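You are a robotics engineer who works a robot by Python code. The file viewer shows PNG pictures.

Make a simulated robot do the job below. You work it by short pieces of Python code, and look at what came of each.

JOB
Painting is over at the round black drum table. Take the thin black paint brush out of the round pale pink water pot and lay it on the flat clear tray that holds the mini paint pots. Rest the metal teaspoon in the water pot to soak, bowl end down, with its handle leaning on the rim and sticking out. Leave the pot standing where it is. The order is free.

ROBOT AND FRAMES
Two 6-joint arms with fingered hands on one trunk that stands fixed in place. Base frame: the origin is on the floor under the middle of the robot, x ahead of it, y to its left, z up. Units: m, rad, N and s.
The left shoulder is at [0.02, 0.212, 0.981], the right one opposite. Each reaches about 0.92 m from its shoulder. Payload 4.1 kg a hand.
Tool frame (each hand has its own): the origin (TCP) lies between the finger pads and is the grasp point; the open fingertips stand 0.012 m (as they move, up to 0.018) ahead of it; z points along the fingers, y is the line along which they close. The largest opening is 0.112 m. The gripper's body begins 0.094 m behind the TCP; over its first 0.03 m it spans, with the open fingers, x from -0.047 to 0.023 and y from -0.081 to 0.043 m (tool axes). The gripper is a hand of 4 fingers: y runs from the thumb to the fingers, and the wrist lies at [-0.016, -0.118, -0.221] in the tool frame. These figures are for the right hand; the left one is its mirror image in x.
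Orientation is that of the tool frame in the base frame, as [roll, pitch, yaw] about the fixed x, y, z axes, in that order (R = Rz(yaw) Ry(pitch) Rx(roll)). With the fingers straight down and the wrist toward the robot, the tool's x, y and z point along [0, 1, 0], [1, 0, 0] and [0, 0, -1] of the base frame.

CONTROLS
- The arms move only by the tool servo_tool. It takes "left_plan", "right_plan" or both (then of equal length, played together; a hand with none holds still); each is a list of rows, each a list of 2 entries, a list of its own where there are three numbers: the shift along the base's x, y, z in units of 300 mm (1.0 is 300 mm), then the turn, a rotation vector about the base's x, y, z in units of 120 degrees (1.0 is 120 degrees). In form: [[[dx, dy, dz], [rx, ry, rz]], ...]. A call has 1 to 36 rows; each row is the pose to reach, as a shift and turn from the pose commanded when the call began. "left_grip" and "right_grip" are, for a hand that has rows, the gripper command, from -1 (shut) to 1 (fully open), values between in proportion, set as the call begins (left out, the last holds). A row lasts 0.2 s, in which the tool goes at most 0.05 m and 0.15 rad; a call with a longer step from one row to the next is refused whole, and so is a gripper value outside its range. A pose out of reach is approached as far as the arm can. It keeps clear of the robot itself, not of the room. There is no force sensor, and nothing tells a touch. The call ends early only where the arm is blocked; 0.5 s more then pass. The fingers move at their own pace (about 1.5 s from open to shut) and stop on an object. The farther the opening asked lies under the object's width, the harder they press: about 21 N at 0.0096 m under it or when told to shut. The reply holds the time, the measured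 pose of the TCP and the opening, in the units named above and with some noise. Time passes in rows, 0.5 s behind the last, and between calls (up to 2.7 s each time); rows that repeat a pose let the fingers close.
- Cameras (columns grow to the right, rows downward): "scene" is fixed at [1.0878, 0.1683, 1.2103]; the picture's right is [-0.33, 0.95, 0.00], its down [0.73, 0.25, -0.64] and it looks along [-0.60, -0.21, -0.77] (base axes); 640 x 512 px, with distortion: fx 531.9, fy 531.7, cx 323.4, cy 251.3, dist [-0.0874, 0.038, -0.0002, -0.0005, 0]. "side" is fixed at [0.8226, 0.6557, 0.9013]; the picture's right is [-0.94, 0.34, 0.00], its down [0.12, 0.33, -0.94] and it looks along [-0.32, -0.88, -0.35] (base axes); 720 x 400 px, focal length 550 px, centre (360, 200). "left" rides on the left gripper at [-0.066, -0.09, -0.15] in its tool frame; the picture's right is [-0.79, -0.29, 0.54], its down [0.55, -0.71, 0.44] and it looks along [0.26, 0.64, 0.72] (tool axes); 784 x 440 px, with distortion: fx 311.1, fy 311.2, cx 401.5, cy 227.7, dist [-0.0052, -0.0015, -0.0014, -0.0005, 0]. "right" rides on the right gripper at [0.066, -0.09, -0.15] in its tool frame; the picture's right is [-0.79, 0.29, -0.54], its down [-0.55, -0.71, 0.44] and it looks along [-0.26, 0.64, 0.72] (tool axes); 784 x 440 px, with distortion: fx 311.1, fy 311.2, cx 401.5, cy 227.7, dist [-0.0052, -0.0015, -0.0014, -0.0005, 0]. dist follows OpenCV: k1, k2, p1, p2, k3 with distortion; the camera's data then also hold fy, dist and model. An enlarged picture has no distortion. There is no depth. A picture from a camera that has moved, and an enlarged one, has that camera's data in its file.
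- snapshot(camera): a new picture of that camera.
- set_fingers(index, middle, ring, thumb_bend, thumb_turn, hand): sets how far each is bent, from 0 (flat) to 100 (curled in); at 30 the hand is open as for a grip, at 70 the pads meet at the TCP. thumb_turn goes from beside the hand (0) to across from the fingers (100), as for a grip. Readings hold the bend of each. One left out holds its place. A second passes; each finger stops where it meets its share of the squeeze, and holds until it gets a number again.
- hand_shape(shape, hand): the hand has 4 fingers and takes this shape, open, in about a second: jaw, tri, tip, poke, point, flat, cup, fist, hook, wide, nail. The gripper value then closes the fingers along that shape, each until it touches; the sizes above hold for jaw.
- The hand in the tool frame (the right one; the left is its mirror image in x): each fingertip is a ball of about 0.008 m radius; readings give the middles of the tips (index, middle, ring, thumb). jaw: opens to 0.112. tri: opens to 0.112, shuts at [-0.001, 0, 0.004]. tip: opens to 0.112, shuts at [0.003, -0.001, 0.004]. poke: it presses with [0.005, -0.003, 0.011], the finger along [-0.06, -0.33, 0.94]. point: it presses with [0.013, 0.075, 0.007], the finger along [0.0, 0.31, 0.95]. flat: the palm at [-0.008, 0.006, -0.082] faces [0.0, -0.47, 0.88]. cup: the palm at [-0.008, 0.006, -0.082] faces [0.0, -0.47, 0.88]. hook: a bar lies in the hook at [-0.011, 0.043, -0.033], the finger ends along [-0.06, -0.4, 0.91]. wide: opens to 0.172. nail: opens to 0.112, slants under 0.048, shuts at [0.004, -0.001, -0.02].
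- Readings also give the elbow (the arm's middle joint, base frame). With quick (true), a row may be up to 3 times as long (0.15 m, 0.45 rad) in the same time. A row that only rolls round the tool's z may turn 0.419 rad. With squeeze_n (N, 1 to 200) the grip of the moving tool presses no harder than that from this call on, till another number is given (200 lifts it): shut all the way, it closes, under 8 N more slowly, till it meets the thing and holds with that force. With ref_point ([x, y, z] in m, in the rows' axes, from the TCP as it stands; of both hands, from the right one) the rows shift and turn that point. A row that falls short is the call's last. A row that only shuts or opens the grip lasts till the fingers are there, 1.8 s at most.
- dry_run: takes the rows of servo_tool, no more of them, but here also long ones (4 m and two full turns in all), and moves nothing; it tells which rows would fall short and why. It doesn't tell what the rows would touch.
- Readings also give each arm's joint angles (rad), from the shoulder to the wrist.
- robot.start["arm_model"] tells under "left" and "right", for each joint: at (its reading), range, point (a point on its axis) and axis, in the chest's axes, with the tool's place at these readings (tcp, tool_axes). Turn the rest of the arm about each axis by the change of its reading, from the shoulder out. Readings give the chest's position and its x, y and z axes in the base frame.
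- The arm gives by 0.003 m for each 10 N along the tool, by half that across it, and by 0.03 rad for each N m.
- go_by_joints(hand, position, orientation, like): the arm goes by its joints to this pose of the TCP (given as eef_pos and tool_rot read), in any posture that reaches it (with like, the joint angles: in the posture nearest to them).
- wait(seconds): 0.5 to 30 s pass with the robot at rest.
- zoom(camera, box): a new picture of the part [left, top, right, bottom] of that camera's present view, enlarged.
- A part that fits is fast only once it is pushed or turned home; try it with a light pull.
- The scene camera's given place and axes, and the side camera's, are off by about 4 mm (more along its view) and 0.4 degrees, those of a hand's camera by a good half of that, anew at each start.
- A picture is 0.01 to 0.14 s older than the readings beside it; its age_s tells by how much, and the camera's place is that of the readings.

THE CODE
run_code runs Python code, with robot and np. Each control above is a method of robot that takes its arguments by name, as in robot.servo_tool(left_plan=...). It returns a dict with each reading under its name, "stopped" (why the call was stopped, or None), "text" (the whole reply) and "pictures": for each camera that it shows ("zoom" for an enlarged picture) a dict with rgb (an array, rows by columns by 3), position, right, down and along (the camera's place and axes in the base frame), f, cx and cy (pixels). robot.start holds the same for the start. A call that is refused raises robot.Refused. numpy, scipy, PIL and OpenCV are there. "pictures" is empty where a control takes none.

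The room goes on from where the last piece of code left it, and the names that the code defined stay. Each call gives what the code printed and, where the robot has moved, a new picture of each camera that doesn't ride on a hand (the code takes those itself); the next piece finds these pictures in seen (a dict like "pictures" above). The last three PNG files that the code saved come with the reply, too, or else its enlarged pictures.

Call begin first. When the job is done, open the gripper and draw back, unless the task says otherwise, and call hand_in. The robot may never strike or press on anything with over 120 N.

Request:
begin()

```text
The code runs in /workdir/runs/start0.
t: 0.0
left_eef_pos: [0.5442, 0.187, 0.8086]
left_tool_rot: [3.141, -0.002, 1.571]
left_grip_width: 0.1115
left_shape: jaw
left_bend: [30.0, 30.0, 30.0, 30.0, 97.0]
left_fingertips: [[-0.012, 0.0632, 0.0042], [0.0103, 0.0639, 0.0036], [0.0332, 0.0637, 0.0005], [0.0005, -0.0638, 0.0021]]
left_joint angles: [-0.051, 0.637, 0.0, 1.822, 1.625, -0.309, -1.803]
left_elbow: [0.2737, 0.2938, 1.2435]
right_eef_pos: [0.6268, -0.2122, 0.8078]
right_tool_rot: [3.142, 0.0, 1.57]
right_grip_width: 0.1114
right_shape: jaw
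right_bend: [30.0, 30.0, 30.0, 30.0, 97.0]
right_fingertips: [[0.0119, 0.0633, 0.004], [-0.0104, 0.0639, 0.0039], [-0.0337, 0.0639, 0.0008], [-0.0006, -0.0638, 0.0014]]
right_joint angles: [0.075, 0.726, 0.0, 1.904, -2.222, 0.291, 1.967]
right_elbow: [0.2915, -0.3167, 1.2144]
chest position: [0.0001, -0.001, 0.9816]
chest axes: [[1.0, 0.0, 0.0], [0.0, 1.0, 0.0], [0.0, 0.0, 1.0]]
at 0 s; pictures: scene, side
```

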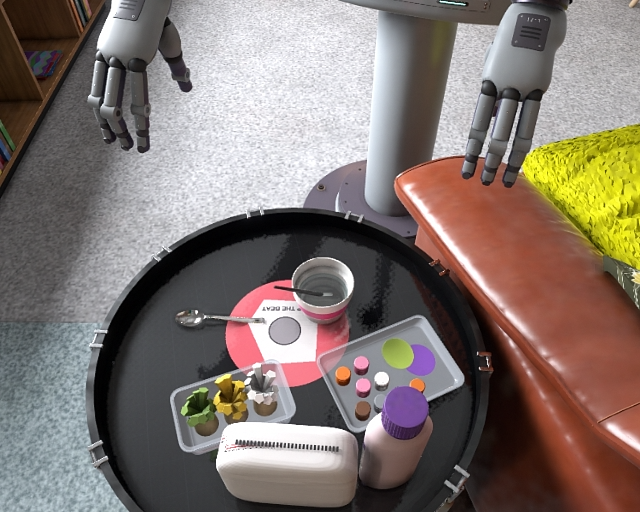

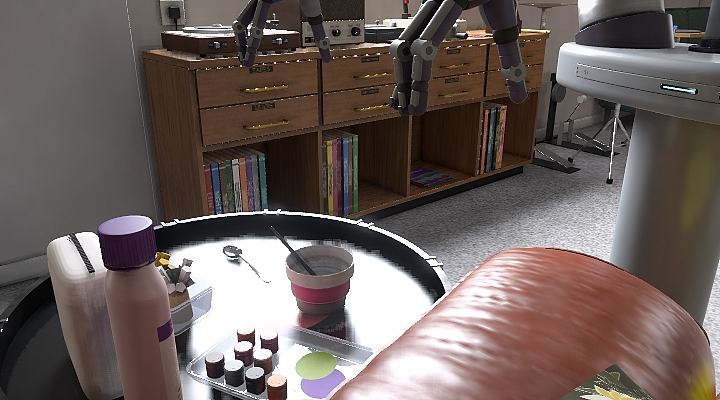

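```python
import numpy as np, cv2
from PIL import Image
print(robot.start.keys())
for k,v in robot.start['pictures'].items():
    print(k,{a:(b if a!='rgb' else b.shape) for a,b in v.items()})
print(robot.start['arm_model'])
z1=robot.zoom(camera='scene',box=[160,230,380,406])
z2=robot.zoom(camera='side',box=[200,200,400,340])
z3=robot.zoom(camera='scene',box=[300,295,480,439])
print(z1['text'])
print({a:(b if a!='rgb' else b.shape) for a,b in z1['pictures']['zoom'].items()})
```

```text
dict_keys(['stopped', 'text', 't', 'left_eef_pos', 'left_tool_rot', 'left_grip_width', 'left_shape', 'left_bend', 'left_fingertips', 'left_joint angles', 'left_elbow', 'right_eef_pos', 'right_tool_rot', 'right_grip_width', 'right_shape', 'right_bend', 'right_fingertips', 'right_joint angles', 'right_elbow', 'chest position', 'chest axes', 'pictures', 'arm_model'])
scene {'position': array([1.0878, 0.1683, 1.2103]), 'right': array([-0.3264,  0.9452,  0.    ]), 'down': array([ 0.7293,  0.2518, -0.6362]), 'along': array([-0.6013, -0.2076, -0.7715]), 'f': 531.9, 'cx': 323.4, 'cy': 251.3, 'fy': 531.7, 'dist': array([-0.0874,  0.038 , -0.0002, -0.0005,  0.    ]), 'model': 'radial', 'age_s': 0.078, 'rgb': (512, 640, 3)}
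right {'position': array([ 0.5371, -0.1452,  0.9583]), 'right': array([ 0.2858, -0.7921,  0.5393]), 'down': array([-0.7113, -0.5525, -0.4346]), 'along': array([ 0.6422, -0.2594, -0.7213]), 'f': 311.1, 'cx': 401.5, 'cy': 227.7, 'fy': 311.2, 'dist': array([-0.0052, -0.0015, -0.0014, -0.0005,  0.    ]), 'model': 'radial', 'age_s': 0.081, 'rgb': (440, 784, 3)}
left {'position': array([0.4558, 0.1213, 0.958 ]), 'right': array([-0.2858, -0.7915, -0.5403]), 'down': array([-0.71  ,  0.5535, -0.4354]), 'along': array([ 0.6437,  0.2591, -0.7201]), 'f': 311.1, 'cx': 401.5, 'cy': 227.7, 'fy': 311.2, 'dist': array([-0.0052, -0.0015, -0.0014, -0.0005,  0.    ]), 'model': 'radial', 'age_s': 0.068, 'rgb': (440, 784, 3)}
side {'position': array([0.8226, 0.6557, 0.9013]), 'right': array([-0.9412,  0.3377,  0.    ]), 'down': array([ 0.1187,  0.3308, -0.9362]), 'along': array([-0.3162, -0.8812, -0.3515]), 'f': 549.5, 'cx': 360.0, 'cy': 200.0, 'age_s': 0.096, 'rgb': (400, 720, 3)}
{'left': {'at': [-0.05114, 0.63792, 0.0, 1.82212, 1.62525, -0.30962, -1.80223], 'range': [[-2.25147, 2.25147], [-1.46608, 2.05949], [0.0, 0.0], [0.03491, 2.56563], [-2.86234, 2.86234], [-2.00713, 2.00713], [-3.00197, 3.00197]], 'point': [[0.02, 0.1566, -0.1514], [0.02, 0.2119, 0.0], [0.0864, 0.2395, 0.0854], [0.2705, 0.295, 0.265], [0.3552, 0.2748, 0.2224], [0.4267, 0.2038, 0.0486], [0.4689, 0.2038, -0.0073]], 'axis': [[0.0, 0.3429, 0.9394], [0.0512, 0.9381, -0.3425], [0.0, 0.0, 0.0], [0.0512, 0.9381, -0.3425], [-0.6292, 0.2966, 0.7184], [-0.7772, -0.2295, -0.586], [-0.602, -0.0001, 0.7985]], 'slides': [False, False, False, False, False, False, False], 'tcp': [0.545, 0.1874, -0.1728], 'tool_axes': [[-0.0001, 1.0, 0.0], [1.0, 0.0001, 0.0002], [0.0002, 0.0, -1.0]]}, 'right': {'at': [0.07522, 0.72658, 0.0, 1.90346, -2.22198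, 0.29077, 1.96629], 'range': [[-2.25147, 2.25147], [-1.46608, 2.05949], [0.0, 0.0], [0.03491, 2.56563], [-2.86234, 2.86234], [-2.00713, 2.00713], [-3.00197, 3.00197]], 'point': [[0.02, -0.1566, -0.1514], [0.02, -0.2119, 0.0], [0.094, -0.2458, 0.0765], [0.2937, -0.3184, 0.2316], [0.3691, -0.303, 0.1727], [0.5084, -0.2284, 0.0487], [0.5506, -0.2284, -0.0072]], 'axis': [[0.0, 0.3429, -0.9394], [0.0752, 0.9367, 0.3419], [0.0, 0.0, 0.0], [0.0752, 0.9367, 0.3419], [0.4881, 0.2644, -0.8318], [-0.7372, -0.3853, -0.5551], [0.6016, -0.0001, -0.7988]], 'slides': [False, False, False, False, False, False, False], 'tcp': [0.6266, -0.2119, -0.1727], 'tool_axes': [[0.0, 1.0, -0.0002], [1.0, 0.0, -0.0003], [-0.0003, -0.0002, -1.0]]}}
2.87 times; it has an f, cx and cy of its own
{'position': array([1.0878, 0.1683, 1.2103]), 'right': array([-0.3264,  0.9452,  0.    ]), 'down': array([ 0.7293,  0.2518, -0.6362]), 'along': array([-0.6013, -0.2076, -0.7715]), 'f': 1525.0, 'cx': 475.7, 'cy': 61.5, 'age_s': 0.078, 'rgb': (512, 640, 3)}
at 0 s; pictures: 002_zoom.png, 003_zoom.png, 004_zoom.png
```

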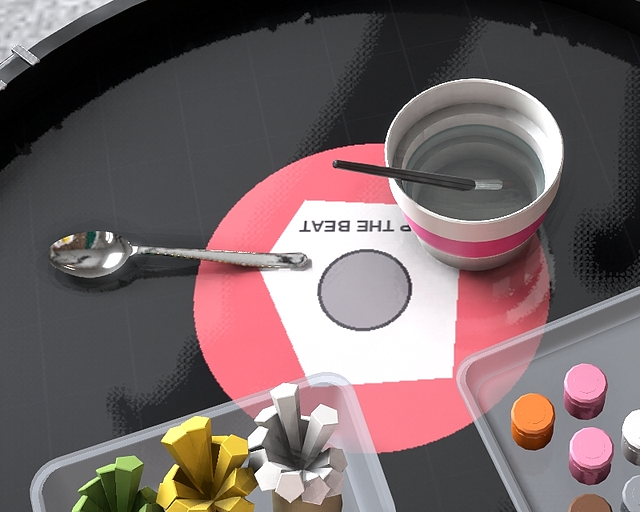

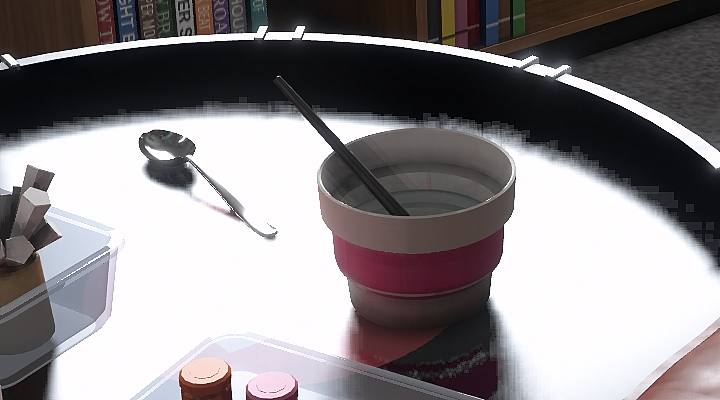

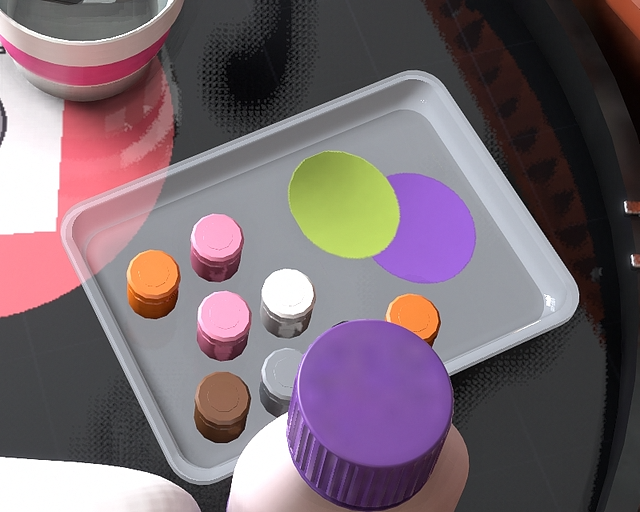

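```python
from scipy.spatial.transform import Rotation as Rot
def ray(p,uv):
    u,v=uv
    fx=p['f']; fy=p.get('fy',fx)
    if 'dist' in p and p['dist'] is not None:
        K=np.array([[fx,0,p['cx']],[0,fy,p['cy']],[0,0,1.]])
        x,y=cv2.undistortPoints(np.array([[[u,v]]],float),K,np.array(p['dist'],float))[0,0]
    else:
        x,y=(u-p['cx'])/fx,(v-p['cy'])/fy
    d=np.array(p['right'])*x+np.array(p['down'])*y+np.array(p['along'])
    return np.array(p['position'],float),d/np.linalg.norm(d)
def tri(*obs):
    A=np.zeros((3,3));b=np.zeros(3);rs=[]
    for p,uv in obs:
        o,d=ray(p,uv);M=np.eye(3)-np.outer(d,d);A+=M;b+=M@o;rs.append((o,M))
    X=np.linalg.solve(A,b)
    return X,[round(float(np.linalg.norm(M@(X-o))),4) for o,M in rs]
def onz(p,uv,z):
    o,d=ray(p,uv);return o+d*(z-o[2])/d[2]
def proj(p,X):
    X=np.atleast_2d(X)-np.array(p['position'])
    x=X@np.array(p['right']);y=X@np.array(p['down']);z=X@np.array(p['along'])
    x=x/z;y=y/z
    if 'dist' in p and p['dist'] is not None:
        k1,k2,p1,p2,k3=p['dist'];r2=x*x+y*y;c=1+k1*r2+k2*r2*r2+k3*r2**3
        x,y=x*c+2*p1*x*y+p2*(r2+2*x*x),y*c+p1*(r2+2*y*y)+2*p2*x*y
    return np.stack([x*p['f']+p['cx'],y*p.get('fy',p['f'])+p['cy']],1)
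np.set_printoptions(precision=4,suppress=True)
def save(p,name,scale=1):
    im=Image.fromarray(np.asarray(p['rgb'] if isinstance(p,dict) else p).astype(np.uint8))
    if scale!=1: im=im.resize((int(im.width*scale),int(im.height*scale)),Image.LANCZOS)
    im.save(name)
Z1=z1['pictures']['zoom'];Z2=z2['pictures']['zoom'];Z3=z3['pictures']['zoom']
print('brush top',tri((Z1,(335,163)),(Z2,(277,78))))
print('spoon handle end',tri((Z1,(310,262)),(Z2,(274,236))))
print('spoon bowl tip',tri((Z1,(51,250)),(Z2,(146,133))))
print('spoon neck',tri((Z1,(132,250)),(Z2,(190,159))))
print('pot rim c',tri((Z1,(474,150)),(Z2,(416,172))))
print('orange pot top',tri((Z1,(533,412)),(Z2,(205,372))))
print('pink pot top',tri((Z1,(585,382)),(Z2,(272,386))))
save(robot.start['pictures']['right'],'r.png');save(robot.start['pictures']['left'],'l.png')
```

```text
brush top (array([ 0.7011, -0.0384,  0.6026]), [0.003, 0.003])
spoon handle end (array([ 0.7042, -0.059 ,  0.5063]), [0.0029, 0.0029])
spoon bowl tip (array([ 0.7504, -0.1886,  0.5158]), [0.0054, 0.0054])
spoon neck (array([ 0.7327, -0.1498,  0.513 ]), [0.0035, 0.0035])
pot rim c (array([0.6479, 0.0149, 0.5686]), [0.0029, 0.0029])
orange pot top (array([0.7595, 0.0842, 0.5277]), [0.0031, 0.0031])
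pink pot top (array([0.7353, 0.1034, 0.5275]), [0.0028, 0.0028])
at 0 s; pictures: r.png, l.png
```

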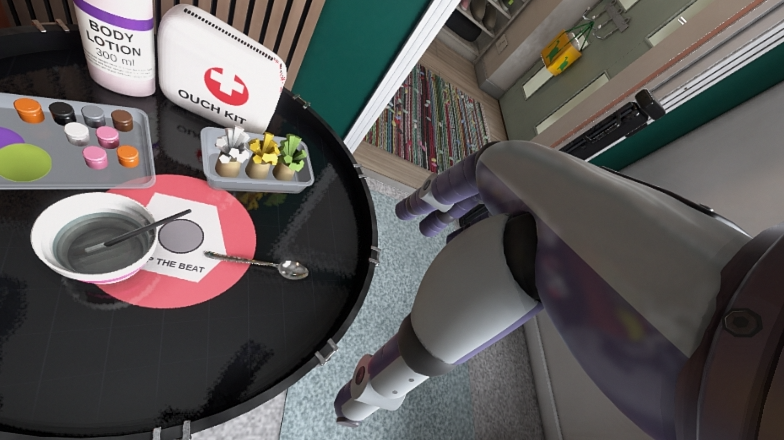

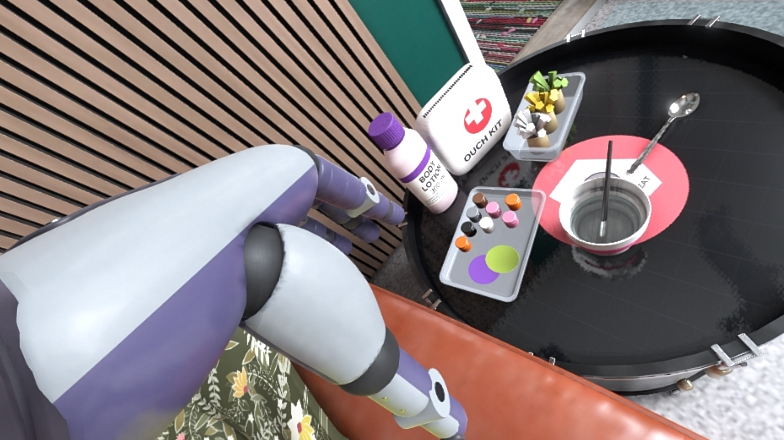

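```python
ZR=robot.zoom(camera='right',box=[20,150,320,318])['pictures']['zoom']
ZL=robot.zoom(camera='left',box=[430,80,790,282] if False else [424,80,784,282])['pictures']['zoom']
ZR2=robot.zoom(camera='right',box=[0,80,220,203])['pictures']['zoom']
for z in (ZR,ZL,ZR2): print({a:(b if a!='rgb' else b.shape) for a,b in z.items()})
```

```text
{'position': array([ 0.5371, -0.1452,  0.9583]), 'right': array([ 0.2858, -0.7921,  0.5393]), 'down': array([-0.7113, -0.5525, -0.4346]), 'along': array([ 0.6422, -0.2594, -0.7213]), 'f': 801.3, 'cx': 993.6, 'cy': 203.2, 'age_s': 0.081, 'rgb': (443, 784, 3)}
{'position': array([0.4558, 0.1213, 0.958 ]), 'right': array([-0.2858, -0.7915, -0.5403]), 'down': array([-0.71  ,  0.5535, -0.4354]), 'along': array([ 0.6437,  0.2591, -0.7201]), 'f': 667.0, 'cx': -48.3, 'cy': 321.6, 'age_s': 0.068, 'rgb': (443, 784, 3)}
{'position': array([ 0.5371, -0.1452,  0.9583]), 'right': array([ 0.2858, -0.7921,  0.5393]), 'down': array([-0.7113, -0.5525, -0.4346]), 'along': array([ 0.6422, -0.2594, -0.7213]), 'f': 1084.8, 'cx': 1417.2, 'cy': 523.2, 'age_s': 0.081, 'rgb': (443, 784, 3)}
at 0 s; pictures: 005_zoom.png, 006_zoom.png, 007_zoom.png
```

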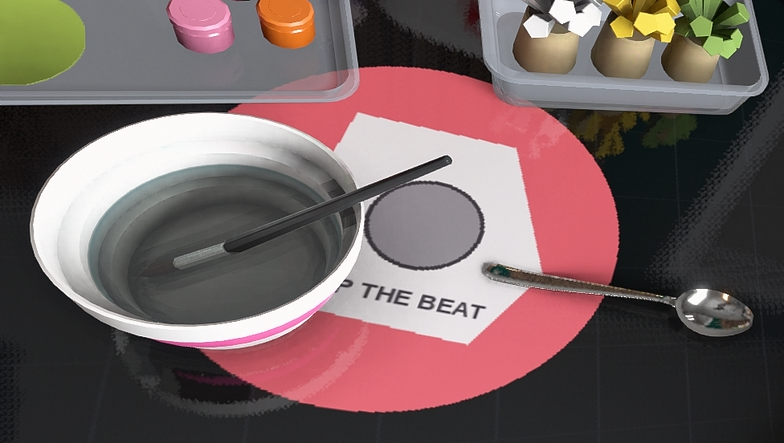

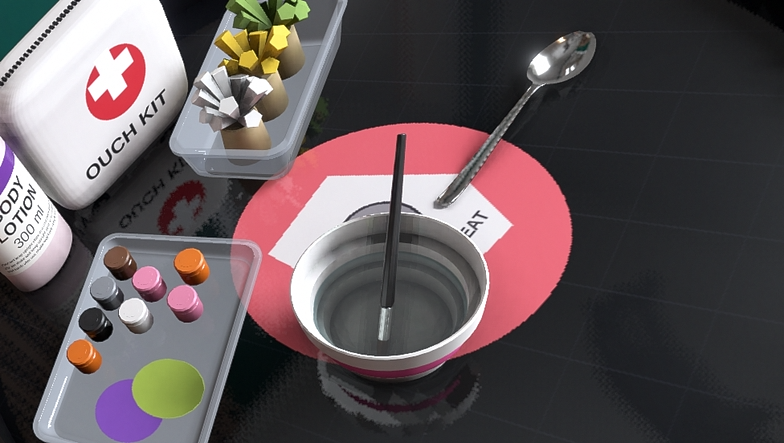

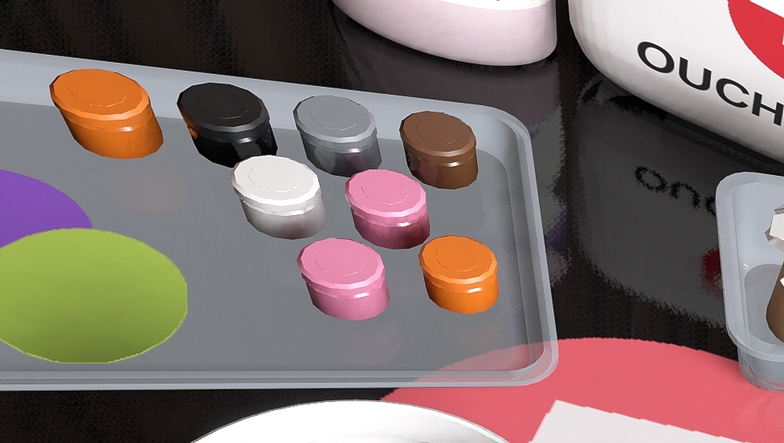

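```python
F={
'brushtop':dict(S=(Z1,(335,163)),D=(Z2,(277,78)),R=(ZR,(450,159)),L=(ZL,(402,135))),
'ferrule':dict(S=(Z1,(474,185)),R=(ZR,(226,247)),L=(ZL,(386,308))),
'ferrule_end':dict(S=(Z1,(502,186)),R=(ZR,(175,263)),L=(ZL,(384,339))),
'sp_end':dict(S=(Z1,(310,262)),D=(Z2,(274,236)),R=(ZR,(483,269)),L=(ZL,(437,206))),
'sp_neck':dict(S=(Z1,(132,250)),D=(Z2,(190,159)),R=(ZR,(677,302)),L=(ZL,(536,85))),
'sp_tip':dict(S=(Z1,(51,250)),R=(ZR,(753,320)),L=(ZL,(591,34))),
'pent1':dict(S=(Z1,(304,200)),R=(ZR,(471,344)),L=(ZL,(513,224))),
'pent2':dict(S=(Z1,(453,377)),R=(ZR,(357,113)),L=(ZL,(269,257))),
'pent3':dict(S=(Z1,(304,385)),R=(ZR,(517,149)),L=(ZL,(328,176))),
'orange':dict(S=(Z1,(533,412)),D=(Z2,(205,372)),R=(ZR2,(457,260)),L=(ZL,(190,260))),
'pink':dict(S=(Z1,(585,382)),D=(Z2,(272,386)),R=(ZR2,(341,263)),L=(ZL,(182,297))),
'white':dict(S=(Z3,(288,289)),R=(ZR2,(275,180)),L=(ZL,(132,311))),
'brown':dict(S=(Z3,(222,397)),R=(ZR2,(437,136)),L=(ZL,(118,257))),
'orange2':dict(S=(Z3,(413,319)),R=(ZR2,(100,97)),L=(ZL,(82,352))),
}
for k,o in F.items():
    print(k,'all',tri(*o.values()),' RL',tri(o['R'],o['L']), 'SRL',tri(o['S'],o['R'],o['L']))
```

```text
brushtop all (array([ 0.6999, -0.0402,  0.6002]), [0.0033, 0.0033, 0.0018, 0.0025])  RL (array([ 0.7019, -0.0405,  0.5955]), [0.0015, 0.0015]) SRL (array([ 0.6983, -0.04  ,  0.6011]), [0.0015, 0.003, 0.0021])
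ferrule all (array([0.6451, 0.0136, 0.5353]), [0.0015, 0.0029, 0.0018])  RL (array([0.6477, 0.0137, 0.5295]), [0.0015, 0.0015]) SRL (array([0.6451, 0.0136, 0.5353]), [0.0015, 0.0029, 0.0018])
ferrule_end all (array([0.6335, 0.0251, 0.5247]), [0.0017, 0.0027, 0.0014])  RL (array([0.6353, 0.0248, 0.5207]), [0.0015, 0.0015]) SRL (array([0.6335, 0.0251, 0.5247]), [0.0017, 0.0027, 0.0014])
sp_end all (array([ 0.7026, -0.0612,  0.5032]), [0.0031, 0.0035, 0.0014, 0.0021])  RL (array([ 0.7045, -0.0617,  0.4976]), [0.0007, 0.0007]) SRL (array([ 0.7011, -0.0609,  0.504 ]), [0.0014, 0.0025, 0.0016])
sp_neck all (array([ 0.7335, -0.1502,  0.513 ]), [0.0041, 0.0029, 0.0028, 0.0015])  RL (array([ 0.7372, -0.1522,  0.5073]), [0.0014, 0.0014]) SRL (array([ 0.7321, -0.1497,  0.516 ]), [0.0015, 0.0031, 0.0026])
sp_tip all (array([ 0.7449, -0.192 ,  0.5147]), [0.0011, 0.004, 0.0032])  RL (array([ 0.7484, -0.1943,  0.5091]), [0.0033, 0.0033]) SRL (array([ 0.7449, -0.192 ,  0.5147]), [0.0011, 0.004, 0.0032])
pent1 all (array([ 0.665 , -0.0801,  0.5037]), [0.0017, 0.0034, 0.0022])  RL (array([ 0.6684, -0.0813,  0.4961]), [0.0017, 0.0017]) SRL (array([ 0.665 , -0.0801,  0.5037]), [0.0017, 0.0034, 0.0022])
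pent2 all (array([0.7396, 0.0356, 0.5013]), [0.0015, 0.0033, 0.0028])  RL (array([0.7444, 0.0366, 0.4932]), [0.0018, 0.0018]) SRL (array([0.7396, 0.0356, 0.5013]), [0.0015, 0.0033, 0.0028])
pent3 all (array([ 0.7692, -0.0327,  0.5033]), [0.0023, 0.0017, 0.0032])  RL (array([ 0.7737, -0.0318,  0.4959]), [0.0009, 0.0009]) SRL (array([ 0.7692, -0.0327,  0.5033]), [0.0023, 0.0017, 0.0032])
orange all (array([0.7586, 0.0833, 0.5257]), [0.0031, 0.0034, 0.0011, 0.0019])  RL (array([0.7603, 0.0841, 0.5219]), [0.001, 0.001]) SRL (array([0.7569, 0.0832, 0.5269]), [0.0011, 0.0022, 0.0016])
pink all (array([0.7347, 0.1031, 0.526 ]), [0.003, 0.0029, 0.0014, 0.0021])  RL (array([0.7371, 0.1045, 0.5209]), [0.0009, 0.0009]) SRL (array([0.7333, 0.1029, 0.5271]), [0.0012, 0.0024, 0.0019])
white all (array([0.7468, 0.1371, 0.5273]), [0.0015, 0.0029, 0.0027])  RL (array([0.7521, 0.1401, 0.519 ]), [0.001, 0.001]) SRL (array([0.7468, 0.1371, 0.5273]), [0.0015, 0.0029, 0.0027])
brown all (array([0.7975, 0.1242, 0.526 ]), [0.0009, 0.0018, 0.0016])  RL (array([0.8013, 0.1258, 0.5209]), [0.0005, 0.0005]) SRL (array([0.7975, 0.1242, 0.526 ]), [0.0009, 0.0018, 0.0016])
orange2 all (array([0.7416, 0.1866, 0.5251]), [0.0011, 0.0024, 0.0017])  RL (array([0.7452, 0.1889, 0.5193]), [0.0011, 0.0011]) SRL (array([0.7416, 0.1866, 0.5251]), [0.0011, 0.0024, 0.0017])
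at 0 s; pictures: none, as the robot has not moved
```

```python
def ortho(p,z,x0,x1,y0,y1,res=0.0005):
    xs=np.arange(x1,x0,-res);ys=np.arange(y1,y0,-res)
    X,Y=np.meshgrid(xs,ys,indexing='ij')
    uv=proj(p,np.stack([X.ravel(),Y.ravel(),np.full(X.size,z)],1)).astype(np.float32).reshape(X.shape+(2,))
    im=cv2.remap(np.ascontiguousarray(p['rgb']).astype(np.uint8),uv[...,0],uv[...,1],cv2.INTER_CUBIC)
    for x in np.arange(np.ceil(x0/0.05)*0.05,x1,0.05):
        r=int(round((x1-x)/res));cv2.line(im,(0,r),(12,r),(255,255,0),1);cv2.putText(im,'%.2f'%x,(14,r+4),0,0.4,(255,255,0),1)
        for y in np.arange(np.ceil(y0/0.05)*0.05,y1,0.05):
            c=int(round((y1-y)/res));cv2.drawMarker(im,(c,r),(0,255,255),cv2.MARKER_CROSS,6,1)
    for y in np.arange(np.ceil(y0/0.05)*0.05,y1,0.05):
        c=int(round((y1-y)/res));cv2.putText(im,'%.2f'%y,(c-14,14),0,0.4,(255,255,0),1)
    return im
S0=robot.start['pictures']['scene']
save(ortho(S0,0.502,0.45,0.95,-0.32,0.32,0.0007),'o.png')
r=robot.hand_shape(shape='tip',hand='right');print(r['text'])
r=robot.hand_shape(shape='nail',hand='left');print(r['text'])
```

```text
t: 0.9
left_eef_pos: [0.5442, 0.187, 0.8086]
left_tool_rot: [3.141, -0.002, 1.571]
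left_grip_width: 0.1115
left_shape: jaw
left_bend: [30.0, 30.0, 30.0, 30.0, 97.0]
left_fingertips: [[-0.012, 0.0632, 0.0042], [0.0103, 0.0639, 0.0036], [0.0332, 0.0637, 0.0005], [0.0005, -0.0638, 0.0021]]
left_joint angles: [-0.051, 0.637, 0.0, 1.822, 1.625, -0.309, -1.803]
left_elbow: [0.2737, 0.2938, 1.2435]
right_eef_pos: [0.6267, -0.2122, 0.8078]
right_tool_rot: [3.142, 0.0, 1.57]
right_grip_width: 0.112
right_shape: tip
right_bend: [30.0, 90.0, 90.0, 30.0, 97.0]
right_fingertips: [[0.0119, 0.0633, 0.004], [-0.0101, -0.0149, -0.0328], [-0.0265, -0.019, -0.0373], [-0.0006, -0.0638, 0.0014]]
right_joint angles: [0.075, 0.726, 0.0, 1.904, -2.222, 0.291, 1.967]
right_elbow: [0.2915, -0.3167, 1.2144]
chest position: [0.0001, -0.001, 0.9816]
chest axes: [[1.0, 0.0, 0.0], [0.0, 1.0, 0.0], [0.0, 0.0, 1.0]]
t: 1.8
left_eef_pos: [0.5442, 0.187, 0.8086]
left_tool_rot: [3.141, -0.002, 1.571]
left_grip_width: 0.1083
left_shape: nail
left_bend: [31.0, 90.0, 89.0, 30.0, 97.0]
left_fingertips: [[-0.012, 0.0616, 0.0039], [0.0111, -0.0142, -0.0336], [0.0281, -0.0182, -0.0379], [0.0005, -0.0638, 0.0021]]
left_joint angles: [-0.051, 0.637, 0.0, 1.822, 1.625, -0.311, -1.801]
left_elbow: [0.2697, 0.2963, 1.2473]
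right_eef_pos: [0.6268, -0.2122, 0.8078]
right_tool_rot: [3.142, 0.0, 1.57]
right_grip_width: 0.112
right_shape: tip
right_bend: [30.0, 91.0, 94.0, 30.0, 97.0]
right_fingertips: [[0.0119, 0.0633, 0.004], [-0.0109, -0.0148, -0.0345], [-0.0272, -0.0209, -0.0443], [-0.0006, -0.0638, 0.0014]]
right_joint angles: [0.075, 0.726, 0.0, 1.904, -2.222, 0.291, 1.967]
right_elbow: [0.2915, -0.3167, 1.2144]
chest position: [0.0001, -0.001, 0.9816]
chest axes: [[1.0, 0.0, 0.0], [0.0, 1.0, 0.0], [0.0, 0.0, 1.0]]
at 2 s; pictures: scene, side, o.png
```

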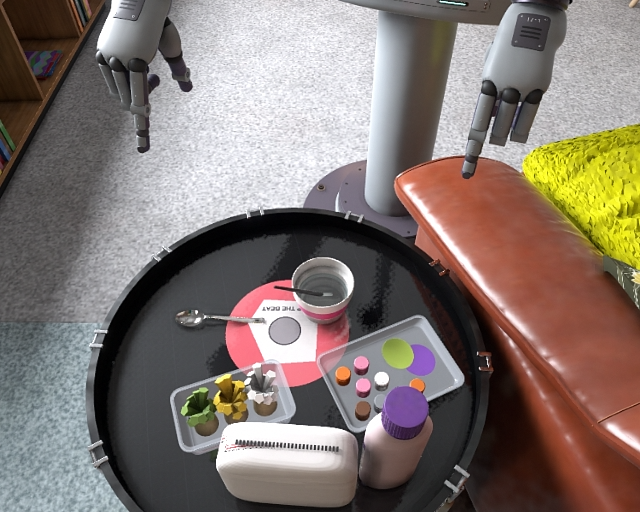

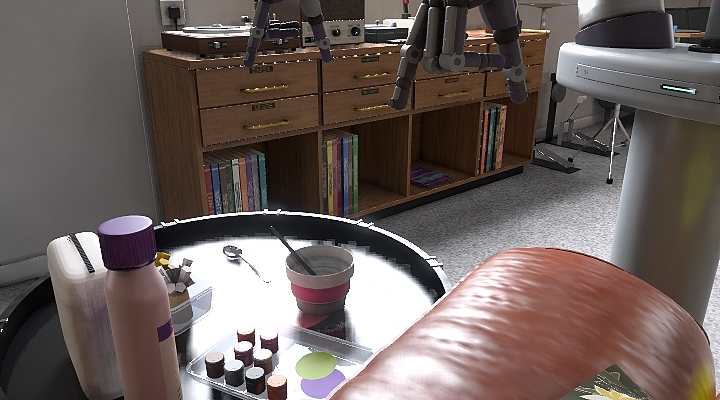

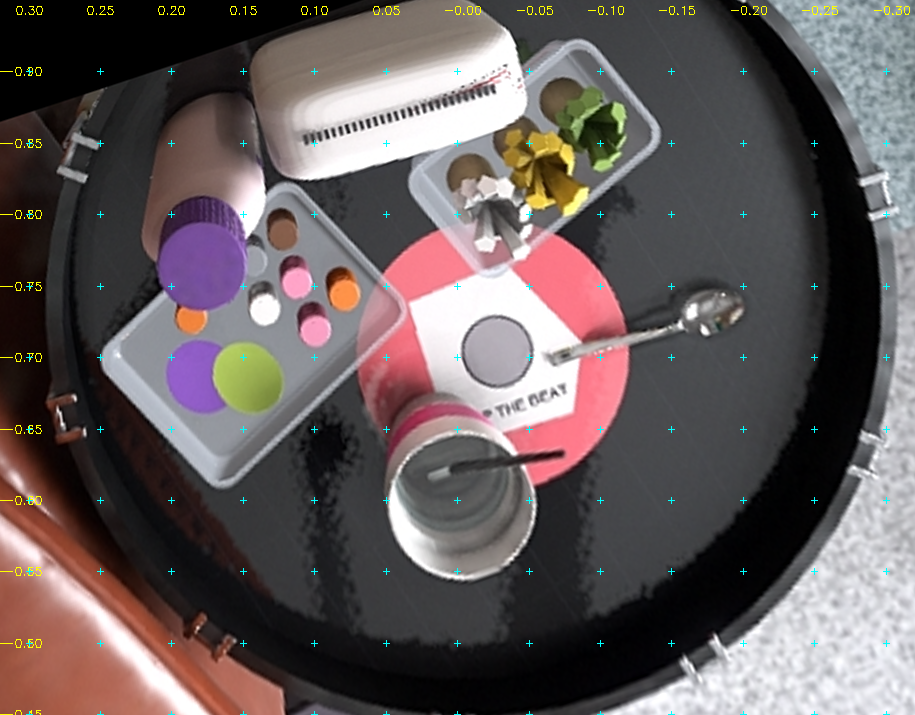

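```python
def Rof(rpy): return Rot.from_euler('xyz',rpy).as_matrix()
last=r
cmd={h:(np.array(r[h+'_eef_pos']),Rof(r[h+'_tool_rot'])) for h in('left','right')}
def rows(h,p,R,step=0.03,rstep=0.1,nmin=1,start=None):
    p0,R0=start or cmd[h]
    dp=np.array(p,float)-p0; rv=Rot.from_matrix(R@R0.T).as_rotvec()
    n=int(max(nmin,np.ceil(np.linalg.norm(dp)/step),np.ceil(np.linalg.norm(rv)/rstep)))
    return [[list(dp*k/n/0.3),list(rv*k/n/np.radians(120))] for k in range(1,n+1)]
def brief(r,h):
    print(h,'t',r['t'],'pos',r[h+'_eef_pos'],'rot',r[h+'_tool_rot'],'w',r[h+'_grip_width'],'tips',r[h+'_fingertips'][0],r[h+'_fingertips'][3],'bend',r[h+'_bend'],'stopped',r['stopped'])
def move(h,p=None,R=None,grip=None,step=0.03,rstep=0.1,nmin=1,hold=0,quiet=False,**kw):
    global last
    p=cmd[h][0] if p is None else np.array(p,float); R=cmd[h][1] if R is None else R
    pl=rows(h,p,R,step,rstep,nmin); pl=pl+[pl[-1]]*hold
    assert len(pl)<=36,len(pl)
    a={h+'_plan':pl}
    if grip is not None:a[h+'_grip']=grip
    r=robot.servo_tool(**a,**kw); last=r
    m=np.array(r[h+'_eef_pos'])
    if r['stopped'] or np.linalg.norm(m-p)>0.008:
        print('!!',r['text']); cmd[h]=(m,Rof(r[h+'_tool_rot']))
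    else: cmd[h]=(p,R)
    if not quiet: brief(r,h)
    return r
def dry(h,*poses):
    p0,R0=cmd[h]
    pl=[[list((np.array(p)-p0)/0.3),list(Rot.from_matrix(R@R0.T).as_rotvec()/np.radians(120))] for p,R in poses]
    r=robot.dry_run(**{h+'_plan':pl}); print(r['text']); return r
def G(w): return float(np.clip(2*w/0.112-1,-1,1))
def ori(yaw,tilt=0,lean=0):
    # yaw: heading of tool x; tilt>0: tool +x goes down; lean>0: fingers point toward tool +y
    R=Rof([np.pi,0,np.radians(yaw)])
    return R@Rot.from_euler('y',-np.radians(tilt)).as_matrix()@Rot.from_euler('x',-np.radians(lean)).as_matrix()
print(ori(90),ori(90,30),ori(90,0,20))
move('right',grip=G(0.02),hold=5)
move('left',grip=G(0.02),hold=5)
print(last['text'])
a=robot.zoom(camera='side',box=[200,0,560,200])
save(robot.snapshot(camera='right')['pictures']['right'],'r.png');save(robot.snapshot(camera='left')['pictures']['left'],'l.png');save(a['pictures']['zoom'],'z.png')
```

```text
[[ 0.  1.  0.]
 [ 1. -0. -0.]
 [ 0.  0. -1.]] [[ 0.     1.    -0.   ]
 [ 0.866 -0.    -0.5  ]
 [-0.5    0.    -0.866]] [[ 0.      0.9397  0.342 ]
 [ 1.     -0.     -0.    ]
 [ 0.      0.342  -0.9397]]
right t 4.8 pos [0.6268, -0.2122, 0.8078] rot [3.142, 0.0, 1.57] w 0.02 tips [0.0081, 0.0176, 0.0052] [-0.0001, -0.0197, 0.0028] bend [63.0, 91.0, 94.0, 63.0, 100.0] stopped None
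left t 7.8 pos [0.5442, 0.187, 0.8086] rot [3.141, -0.002, 1.571] w 0.0196 tips [-0.0079, 0.0169, -0.0188] [-0.0001, -0.0176, -0.0209] bend [74.0, 91.0, 94.0, 50.0, 100.0] stopped None
t: 7.8
left_eef_pos: [0.5442, 0.187, 0.8086]
left_tool_rot: [3.141, -0.002, 1.571]
left_grip_width: 0.0196
left_shape: nail
left_bend: [74.0, 91.0, 94.0, 50.0, 100.0]
left_fingertips: [[-0.0079, 0.0169, -0.0188], [0.0111, -0.0163, -0.0345], [0.0271, -0.0209, -0.0445], [-0.0001, -0.0176, -0.0209]]
left_joint angles: [-0.051, 0.637, 0.0, 1.822, 1.625, -0.309, -1.803]
left_elbow: [0.271, 0.2928, 1.2468]
right_eef_pos: [0.6268, -0.2122, 0.8078]
right_tool_rot: [3.142, 0.0, 1.57]
right_grip_width: 0.02
right_shape: tip
right_bend: [63.0, 91.0, 94.0, 63.0, 100.0]
right_fingertips: [[0.0081, 0.0176, 0.0052], [-0.0103, -0.0162, -0.0353], [-0.0266, -0.0215, -0.0463], [-0.0001, -0.0197, 0.0028]]
right_joint angles: [0.075, 0.726, 0.0, 1.904, -2.222, 0.291, 1.967]
right_elbow: [0.2915, -0.3167, 1.2144]
left joints allow a turn about the tool's z of: [0.0, -3.142]
chest position: [0.0001, -0.001, 0.9816]
chest axes: [[1.0, 0.0, 0.0], [0.0, 1.0, 0.0], [0.0, 0.0, 1.0]]
at 8 s; pictures: scene, side, r.png, l.png, z.png
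```

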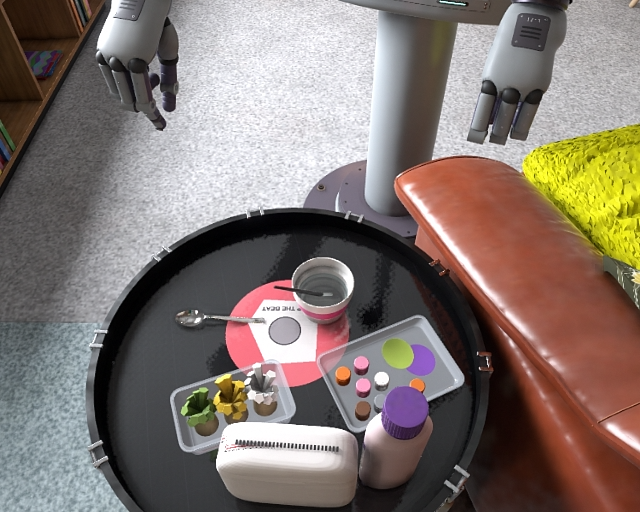

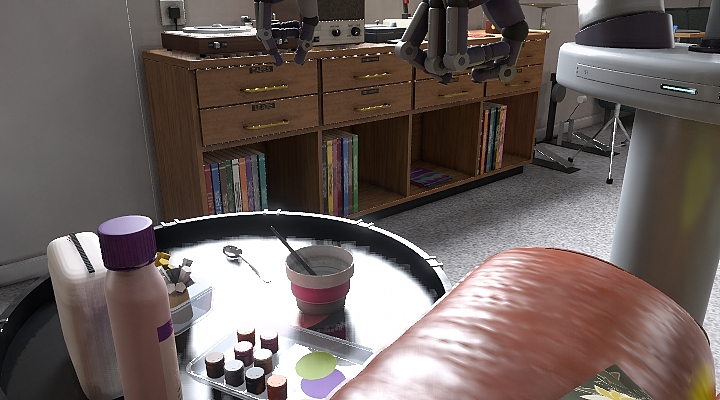

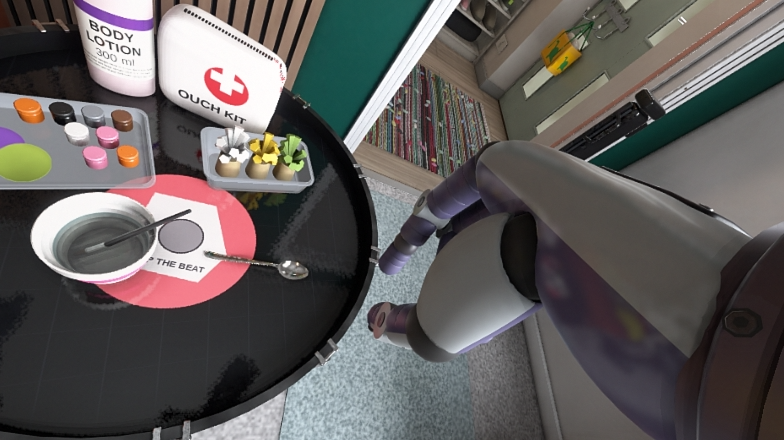

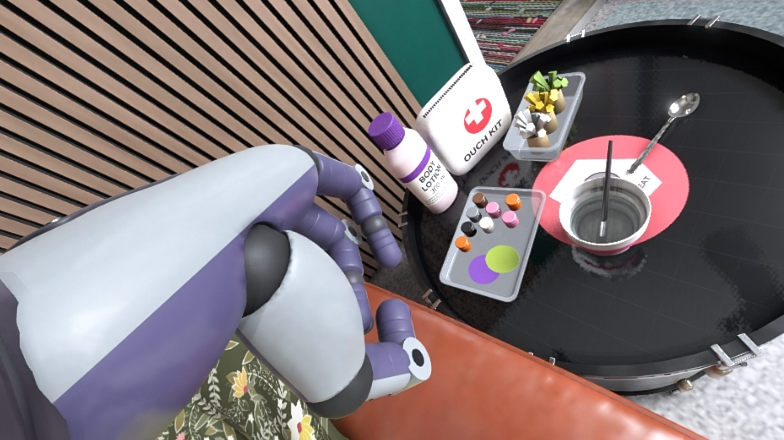

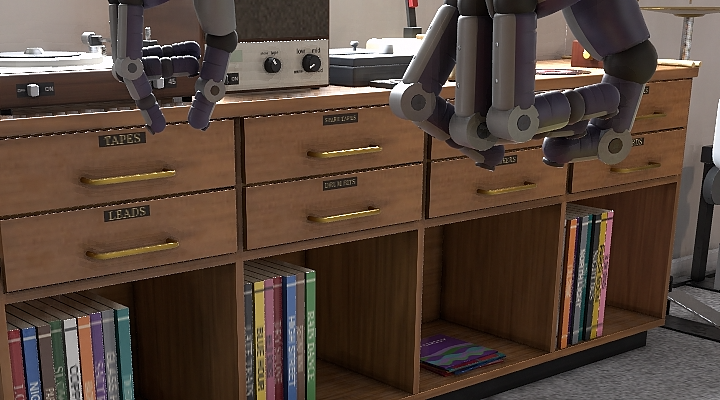

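```python
import re
def dry1(h,p,R,label=''):
    p0,R0=cmd[h]
    pl=[[list((np.array(p)-p0)/0.3),list(Rot.from_matrix(R@R0.T).as_rotvec()/np.radians(120))]]
    r=robot.dry_run(**{h+'_plan':pl}); print(label,h,'->',r['text'][:400].replace('\n',' | ')); return r
for h in('right','left'):
    for yaw in (135,):
        for t in (40,60):
            dry1(h,[0.69,-0.03,0.59],ori(yaw,t),f'grasp {yaw} {t}')
            dry1(h,[0.70,0.10,0.515],ori(yaw,t-40),f'place {yaw} {t-40}')
dry1('right',[0.712,-0.088,0.49],ori(108),'spoon')
dry1('left',[0.712,-0.088,0.49],ori(108),'spoon')
```

```text
grasp 135 40 right -> every row is in reach | right fingertips at the last pose, as now bent (base frame): [[0.7, -0.016, 0.581], [0.669, -0.031, 0.624], [0.668, -0.039, 0.643], [0.678, -0.045, 0.588]]
place 135 0 right -> right hand would fall short: row 1 (row 1: joint 4 at its end (1 is at the shoulder); short by 0.061 m and 0.105 rad; no clear posture reaches the last pose from here) | right fingertips at the last pose, as now bent (base frame): [[0.706, 0.118, 0.51], [0.696, 0.081, 0.55], [0.703, 0.066, 0.561], [0.686, 0.087, 0.512]]
grasp 135 60 right -> every row is in reach | right fingertips at the last pose, as now bent (base frame): [[0.702, -0.018, 0.581], [0.661, -0.024, 0.617], [0.656, -0.027, 0.636], [0.678, -0.045, 0.589]]
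place 135 20 right -> every row is in reach | right fingertips at the last pose, as now bent (base frame): [[0.708, 0.116, 0.508], [0.687, 0.09, 0.552], [0.691, 0.078, 0.568], [0.687, 0.086, 0.512]]
grasp 135 40 left -> every row is in reach | left fingertips at the last pose, as now bent (base frame): [[0.698, -0.013, 0.609], [0.658, -0.019, 0.609], [0.641, -0.009, 0.606], [0.669, -0.033, 0.606]]
place 135 0 left -> left hand would fall short: row 1 (row 1: the arm is stretched; short by 0.005 m and 0.017 rad; another posture of the arm reaches the last pose) | left fingertips at the last pose, as now bent (base frame): [[0.718, 0.107, 0.533], [0.682, 0.097, 0.549], [0.667, 0.105, 0.559], [0.689, 0.087, 0.535]]
grasp 135 60 left -> every row is in reach | left fingertips at the last pose, as now bent (base frame): [[0.694, -0.009, 0.606], [0.654, -0.016, 0.597], [0.639, -0.007, 0.588], [0.666, -0.03, 0.601]]
place 135 20 left -> every row is in reach | left fingertips at the last pose, as now bent (base frame): [[0.714, 0.112, 0.535], [0.674, 0.105, 0.543], [0.657, 0.114, 0.547], [0.684, 0.092, 0.534]]
spoon right -> every row is in reach | right fingertips at the last pose, as now bent (base frame): [[0.725, -0.075, 0.485], [0.7, -0.103, 0.525], [0.699, -0.12, 0.536], [0.694, -0.094, 0.487]]
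spoon left -> left hand would fall short: row 1 (row 1: joint 3 at its end (1 is at the shoulder); short by 0.064 m and 0.052 rad; no clear posture reaches the last pose from here) | left fingertips at the last pose, as now bent (base frame): [[0.731, -0.09, 0.508], [0.694, -0.082, 0.524], [0.684, -0.068, 0.534], [0.696, -0.094, 0.51]]
at 8 s; pictures: scene, side
```

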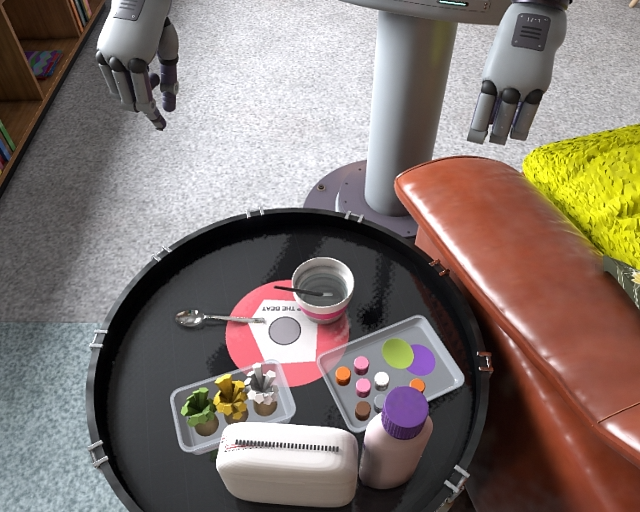

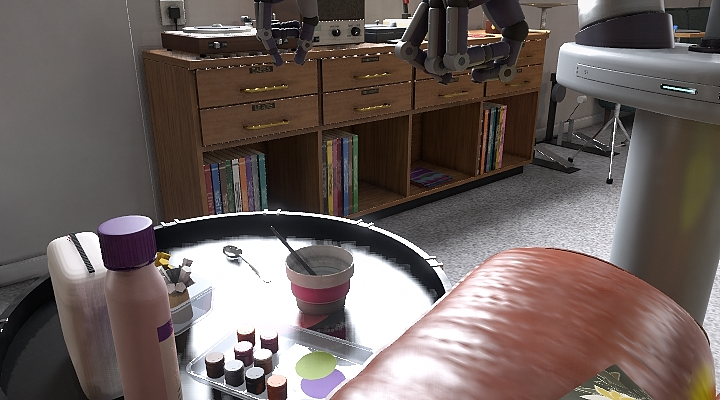

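```python
from scipy.optimize import least_squares
AM=robot.start['arm_model'];CH=np.array([0,-0.0005,0.981])
def fk(h,q,pts=False):
    m=AM[h];R=np.eye(3);t=np.zeros(3);P=[]
    for i in range(7):
        a=np.array(m['axis'][i]);p=np.array(m['point'][i])
        P.append(R@p+t+CH)
        if not a.any():continue
        Ri=Rot.from_rotvec(a/np.linalg.norm(a)*(q[i]-m['at'][i])).as_matrix()
        t=t+R@(p-Ri@p);R=R@Ri
    out=(R@np.array(m['tcp'])+t+CH,R@np.array(m['tool_axes']).T)
    return out+(np.array(P),) if pts else out
IDX=[0,1,3,4,5,6]
def ik(h,p,R,q0=None):
    q0=np.array(last[h+'_joint angles'] if q0 is None else q0,float)
    rg=np.array(AM[h]['range'])[IDX]
    def f(x):
        q=np.zeros(7);q[IDX]=x;pp,RR=fk(h,q)
        return np.r_[pp-p,0.2*Rot.from_matrix(RR@R.T).as_rotvec()]
    s=least_squares(f,np.clip(q0[IDX],rg[:,0]+1e-3,rg[:,1]-1e-3),bounds=(rg[:,0],rg[:,1]))
    q=np.zeros(7);q[IDX]=s.x
    return q,float(np.linalg.norm(s.fun))
def ikpath(h,poses,q0=None,start=None,verbose=True):
    p0,R0=start or cmd[h];q=np.array(last[h+'_joint angles'] if q0 is None else q0,float)
    for p,R in poses:
        p=np.array(p,float);rv=Rot.from_matrix(R@R0.T).as_rotvec();worst=0;mj=0
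        n=int(max(2,np.linalg.norm(p-p0)/0.03,np.linalg.norm(rv)/0.12))
        for k in range(1,n+1):
            qn,e=ik(h,p0+(p-p0)*k/n,Rot.from_rotvec(rv*k/n).as_matrix()@R0,q);worst=max(worst,e);mj=max(mj,np.abs(qn-q).max());q=qn
        if verbose: print('  ',h,np.round(p,3),'q',np.round(q[IDX],2),'err %.4f worst %.4f maxstep %.2f'%(e,worst,mj))
        p0,R0=p,R
    return q
for h,yaws in(('right',(117,135)),('left',(135,153))):
    for yaw in yaws:
        for t,l in((40,0),(40,15),(55,0),(55,10)):
            print(h,yaw,t,l)
            ikpath(h,[([0.69,-0.03,0.59],ori(yaw,t,l)),([0.70,0.10,0.515],ori(yaw,t-40,l))])
```

```text
right 117 40 0
   right [ 0.69 -0.03  0.59] q [-0.22  1.56  1.3  -2.32  0.83  1.56] err 0.0000 worst 0.0000 maxstep 0.13
   right [0.7   0.1   0.515] q [-0.31  1.9   0.55 -0.97  0.22  0.64] err 0.0076 worst 0.0076 maxstep 0.81
right 117 40 15
   right [ 0.69 -0.03  0.59] q [-0.09  1.55  1.42 -2.84  0.94  1.87] err 0.0000 worst 0.0000 maxstep 0.20
   right [0.7   0.1   0.515] q [-0.13  1.88  0.61 -2.86  0.11  2.38] err 0.0161 worst 0.0161 maxstep 0.31
right 117 55 0
   right [ 0.69 -0.03  0.59] q [-0.27  1.69  1.19 -2.29  1.06  1.42] err 0.0000 worst 0.0000 maxstep 0.18
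   right [0.7   0.1   0.515] q [-0.35  1.98  0.46 -1.38  0.4   0.91] err 0.0041 worst 0.0041 maxstep 0.48
right 117 55 10
   right [ 0.69 -0.03  0.59] q [-0.19  1.65  1.32 -2.61  1.11  1.59] err 0.0000 worst 0.0000 maxstep 0.15
   right [0.7   0.1   0.515] q [-0.21  1.86  0.78 -2.49  0.36  1.91] err 0.0000 worst 0.0000 maxstep 0.18
right 135 40 0
   right [ 0.69 -0.03  0.59] q [-0.1   1.49  1.39 -2.78  0.69  1.64] err 0.0000 worst 0.0000 maxstep 0.16
   right [0.7   0.1   0.515] q [-0.17  1.81  0.77 -1.79 -0.06  1.1 ] err 0.0225 worst 0.0225 maxstep 1.13
right 135 40 15
   right [ 0.69 -0.03  0.59] q [-0.09  1.5   1.38 -2.86  0.72  1.7 ] err 0.0431 worst 0.0431 maxstep 0.29
   right [0.7   0.1   0.515] q [-0.06  2.06  0.23 -2.23 -0.36  1.51] err 0.0041 worst 0.0413 maxstep 0.80
right 135 55 0
   right [ 0.69 -0.03  0.59] q [-0.13  1.59  1.38 -2.76  0.98  1.52] err 0.0000 worst 0.0000 maxstep 0.15
   right [0.7   0.1   0.515] q [-0.32  1.92  0.55 -1.14  0.2   0.41] err 0.0014 worst 0.0014 maxstep 1.21
right 135 55 10
   right [ 0.69 -0.03  0.59] q [-0.11  1.59  1.39 -2.86  0.98  1.56] err 0.0231 worst 0.0231 maxstep 0.22
   right [0.7   0.1   0.515] q [-0.11  2.06  0.16 -2.86 -0.25  1.98] err 0.0093 worst 0.0192 maxstep 0.71
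left 135 40 0
   left [ 0.69 -0.03  0.59] q [-0.32  1.57  1.07  1.   -0.64  0.02] err 0.0000 worst 0.0000 maxstep 0.35
   left [0.7   0.1   0.515] q [-0.09  1.93  0.03  2.1  -0.96 -1.81] err 0.0026 worst 0.0026 maxstep 0.48
left 135 40 15
   left [ 0.69 -0.03  0.59] q [-0.4   1.7   0.93  1.11 -0.93 -0.02] err 0.0000 worst 0.0000 maxstep 0.47
   left [0.7   0.1   0.515] q [-0.18  1.96  0.15  1.71 -0.98 -1.43] err 0.0000 worst 0.0000 maxstep 0.38
left 135 55 0
   left [ 0.69 -0.03  0.59] q [-0.3   1.63  1.21  0.53 -0.85  0.61] err 0.0000 worst 0.0000 maxstep 0.44
   left [0.7   0.1   0.515] q [-0.07  1.67  0.69  1.69 -0.61 -1.11] err 0.0000 worst 0.0000 maxstep 0.42
left 135 55 10
   left [ 0.69 -0.03  0.59] q [-0.36  1.7   1.1   0.73 -0.97  0.49] err 0.0000 worst 0.0000 maxstep 0.51
   left [0.7   0.1   0.515] q [-0.14  1.73  0.7   1.43 -0.76 -0.83] err 0.0000 worst 0.0000 maxstep 0.32
left 153 40 0
   left [ 0.69 -0.03  0.59] q [-0.38  1.66  0.86  1.4  -0.84 -0.13] err 0.0000 worst 0.0000 maxstep 0.42
   left [0.7   0.1   0.515] q [-0.12  1.93  0.03  2.08 -1.09 -1.52] err 0.0236 worst 0.0236 maxstep 0.39
left 153 40 15
   left [ 0.69 -0.03  0.59] q [-0.45  1.87  0.48  1.5  -1.12 -0.3 ] err 0.0000 worst 0.0000 maxstep 0.52
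   left [0.7   0.1   0.515] q [-0.2   2.    0.03  1.81 -1.14 -1.33] err 0.0297 worst 0.0297 maxstep 0.28
left 153 55 0
   left [ 0.69 -0.03  0.59] q [-0.39  1.71  0.98  1.01 -0.94  0.41] err 0.0000 worst 0.0000 maxstep 0.52
   left [0.7   0.1   0.515] q [-0.12  1.8   0.41  1.89 -0.87 -1.09] err 0.0000 worst 0.0000 maxstep 0.37
left 153 55 10
   left [ 0.69 -0.03  0.59] q [-0.44  1.82  0.76  1.18 -1.07  0.24] err 0.0000 worst 0.0000 maxstep 0.54
   left [0.7   0.1   0.515] q [-0.17  1.96  0.14  1.79 -1.03 -1.09] err 0.0000 worst 0.0000 maxstep 0.40
at 8 s; pictures: none, as the robot has not moved
```

```python
def zoomat(cam,X,half=0.06,p=None,minw=None):
    p=p or robot.snapshot(camera=cam)['pictures'][cam]
    H,W=p['rgb'].shape[:2]
    c=proj(p,X)[0];d=(np.array(X)-p['position'])@p['along']
    w=max(2*half*p['f']/d,W/6.0);w=min(w,W);hh=w*H/W
    l=np.clip(c[0]-w/2,0,W-w);t=np.clip(c[1]-hh/2,0,H-hh)
    return robot.zoom(camera=cam,box=[int(l),int(t),int(l+w),int(t+hh)])['pictures']['zoom']
move('right',[0.66,-0.12,0.70],ori(110,15))
move('left',[0.62,0.20,0.76],ori(100,-10))
R2=robot.snapshot(camera='right')['pictures']['right'];L2=robot.snapshot(camera='left')['pictures']['left']
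save(np.vstack([R2['rgb'],L2['rgb']]),'a.png')
R2a=zoomat('right',[0.69,0.0,0.53],0.13,R2);L2a=zoomat('left',[0.70,0.08,0.51],0.2,L2)
save(R2a,'b.png');save(L2a,'c.png')
```

```text
right t 9.3 pos [0.6594, -0.1189, 0.7006] rot [-3.141, 0.264, 1.918] w 0.02 tips [0.0081, 0.0176, 0.0052] [-0.0001, -0.0197, 0.0028] bend [63.0, 91.0, 94.0, 63.0, 100.0] stopped None
left t 10.5 pos [0.6206, 0.1997, 0.7605] rot [-3.138, -0.168, 1.747] w 0.0196 tips [-0.0079, 0.0169, -0.0188] [-0.0001, -0.0176, -0.0209] bend [74.0, 91.0, 94.0, 50.0, 100.0] stopped None
at 10 s; pictures: scene, side, a.png, b.png, c.png
```

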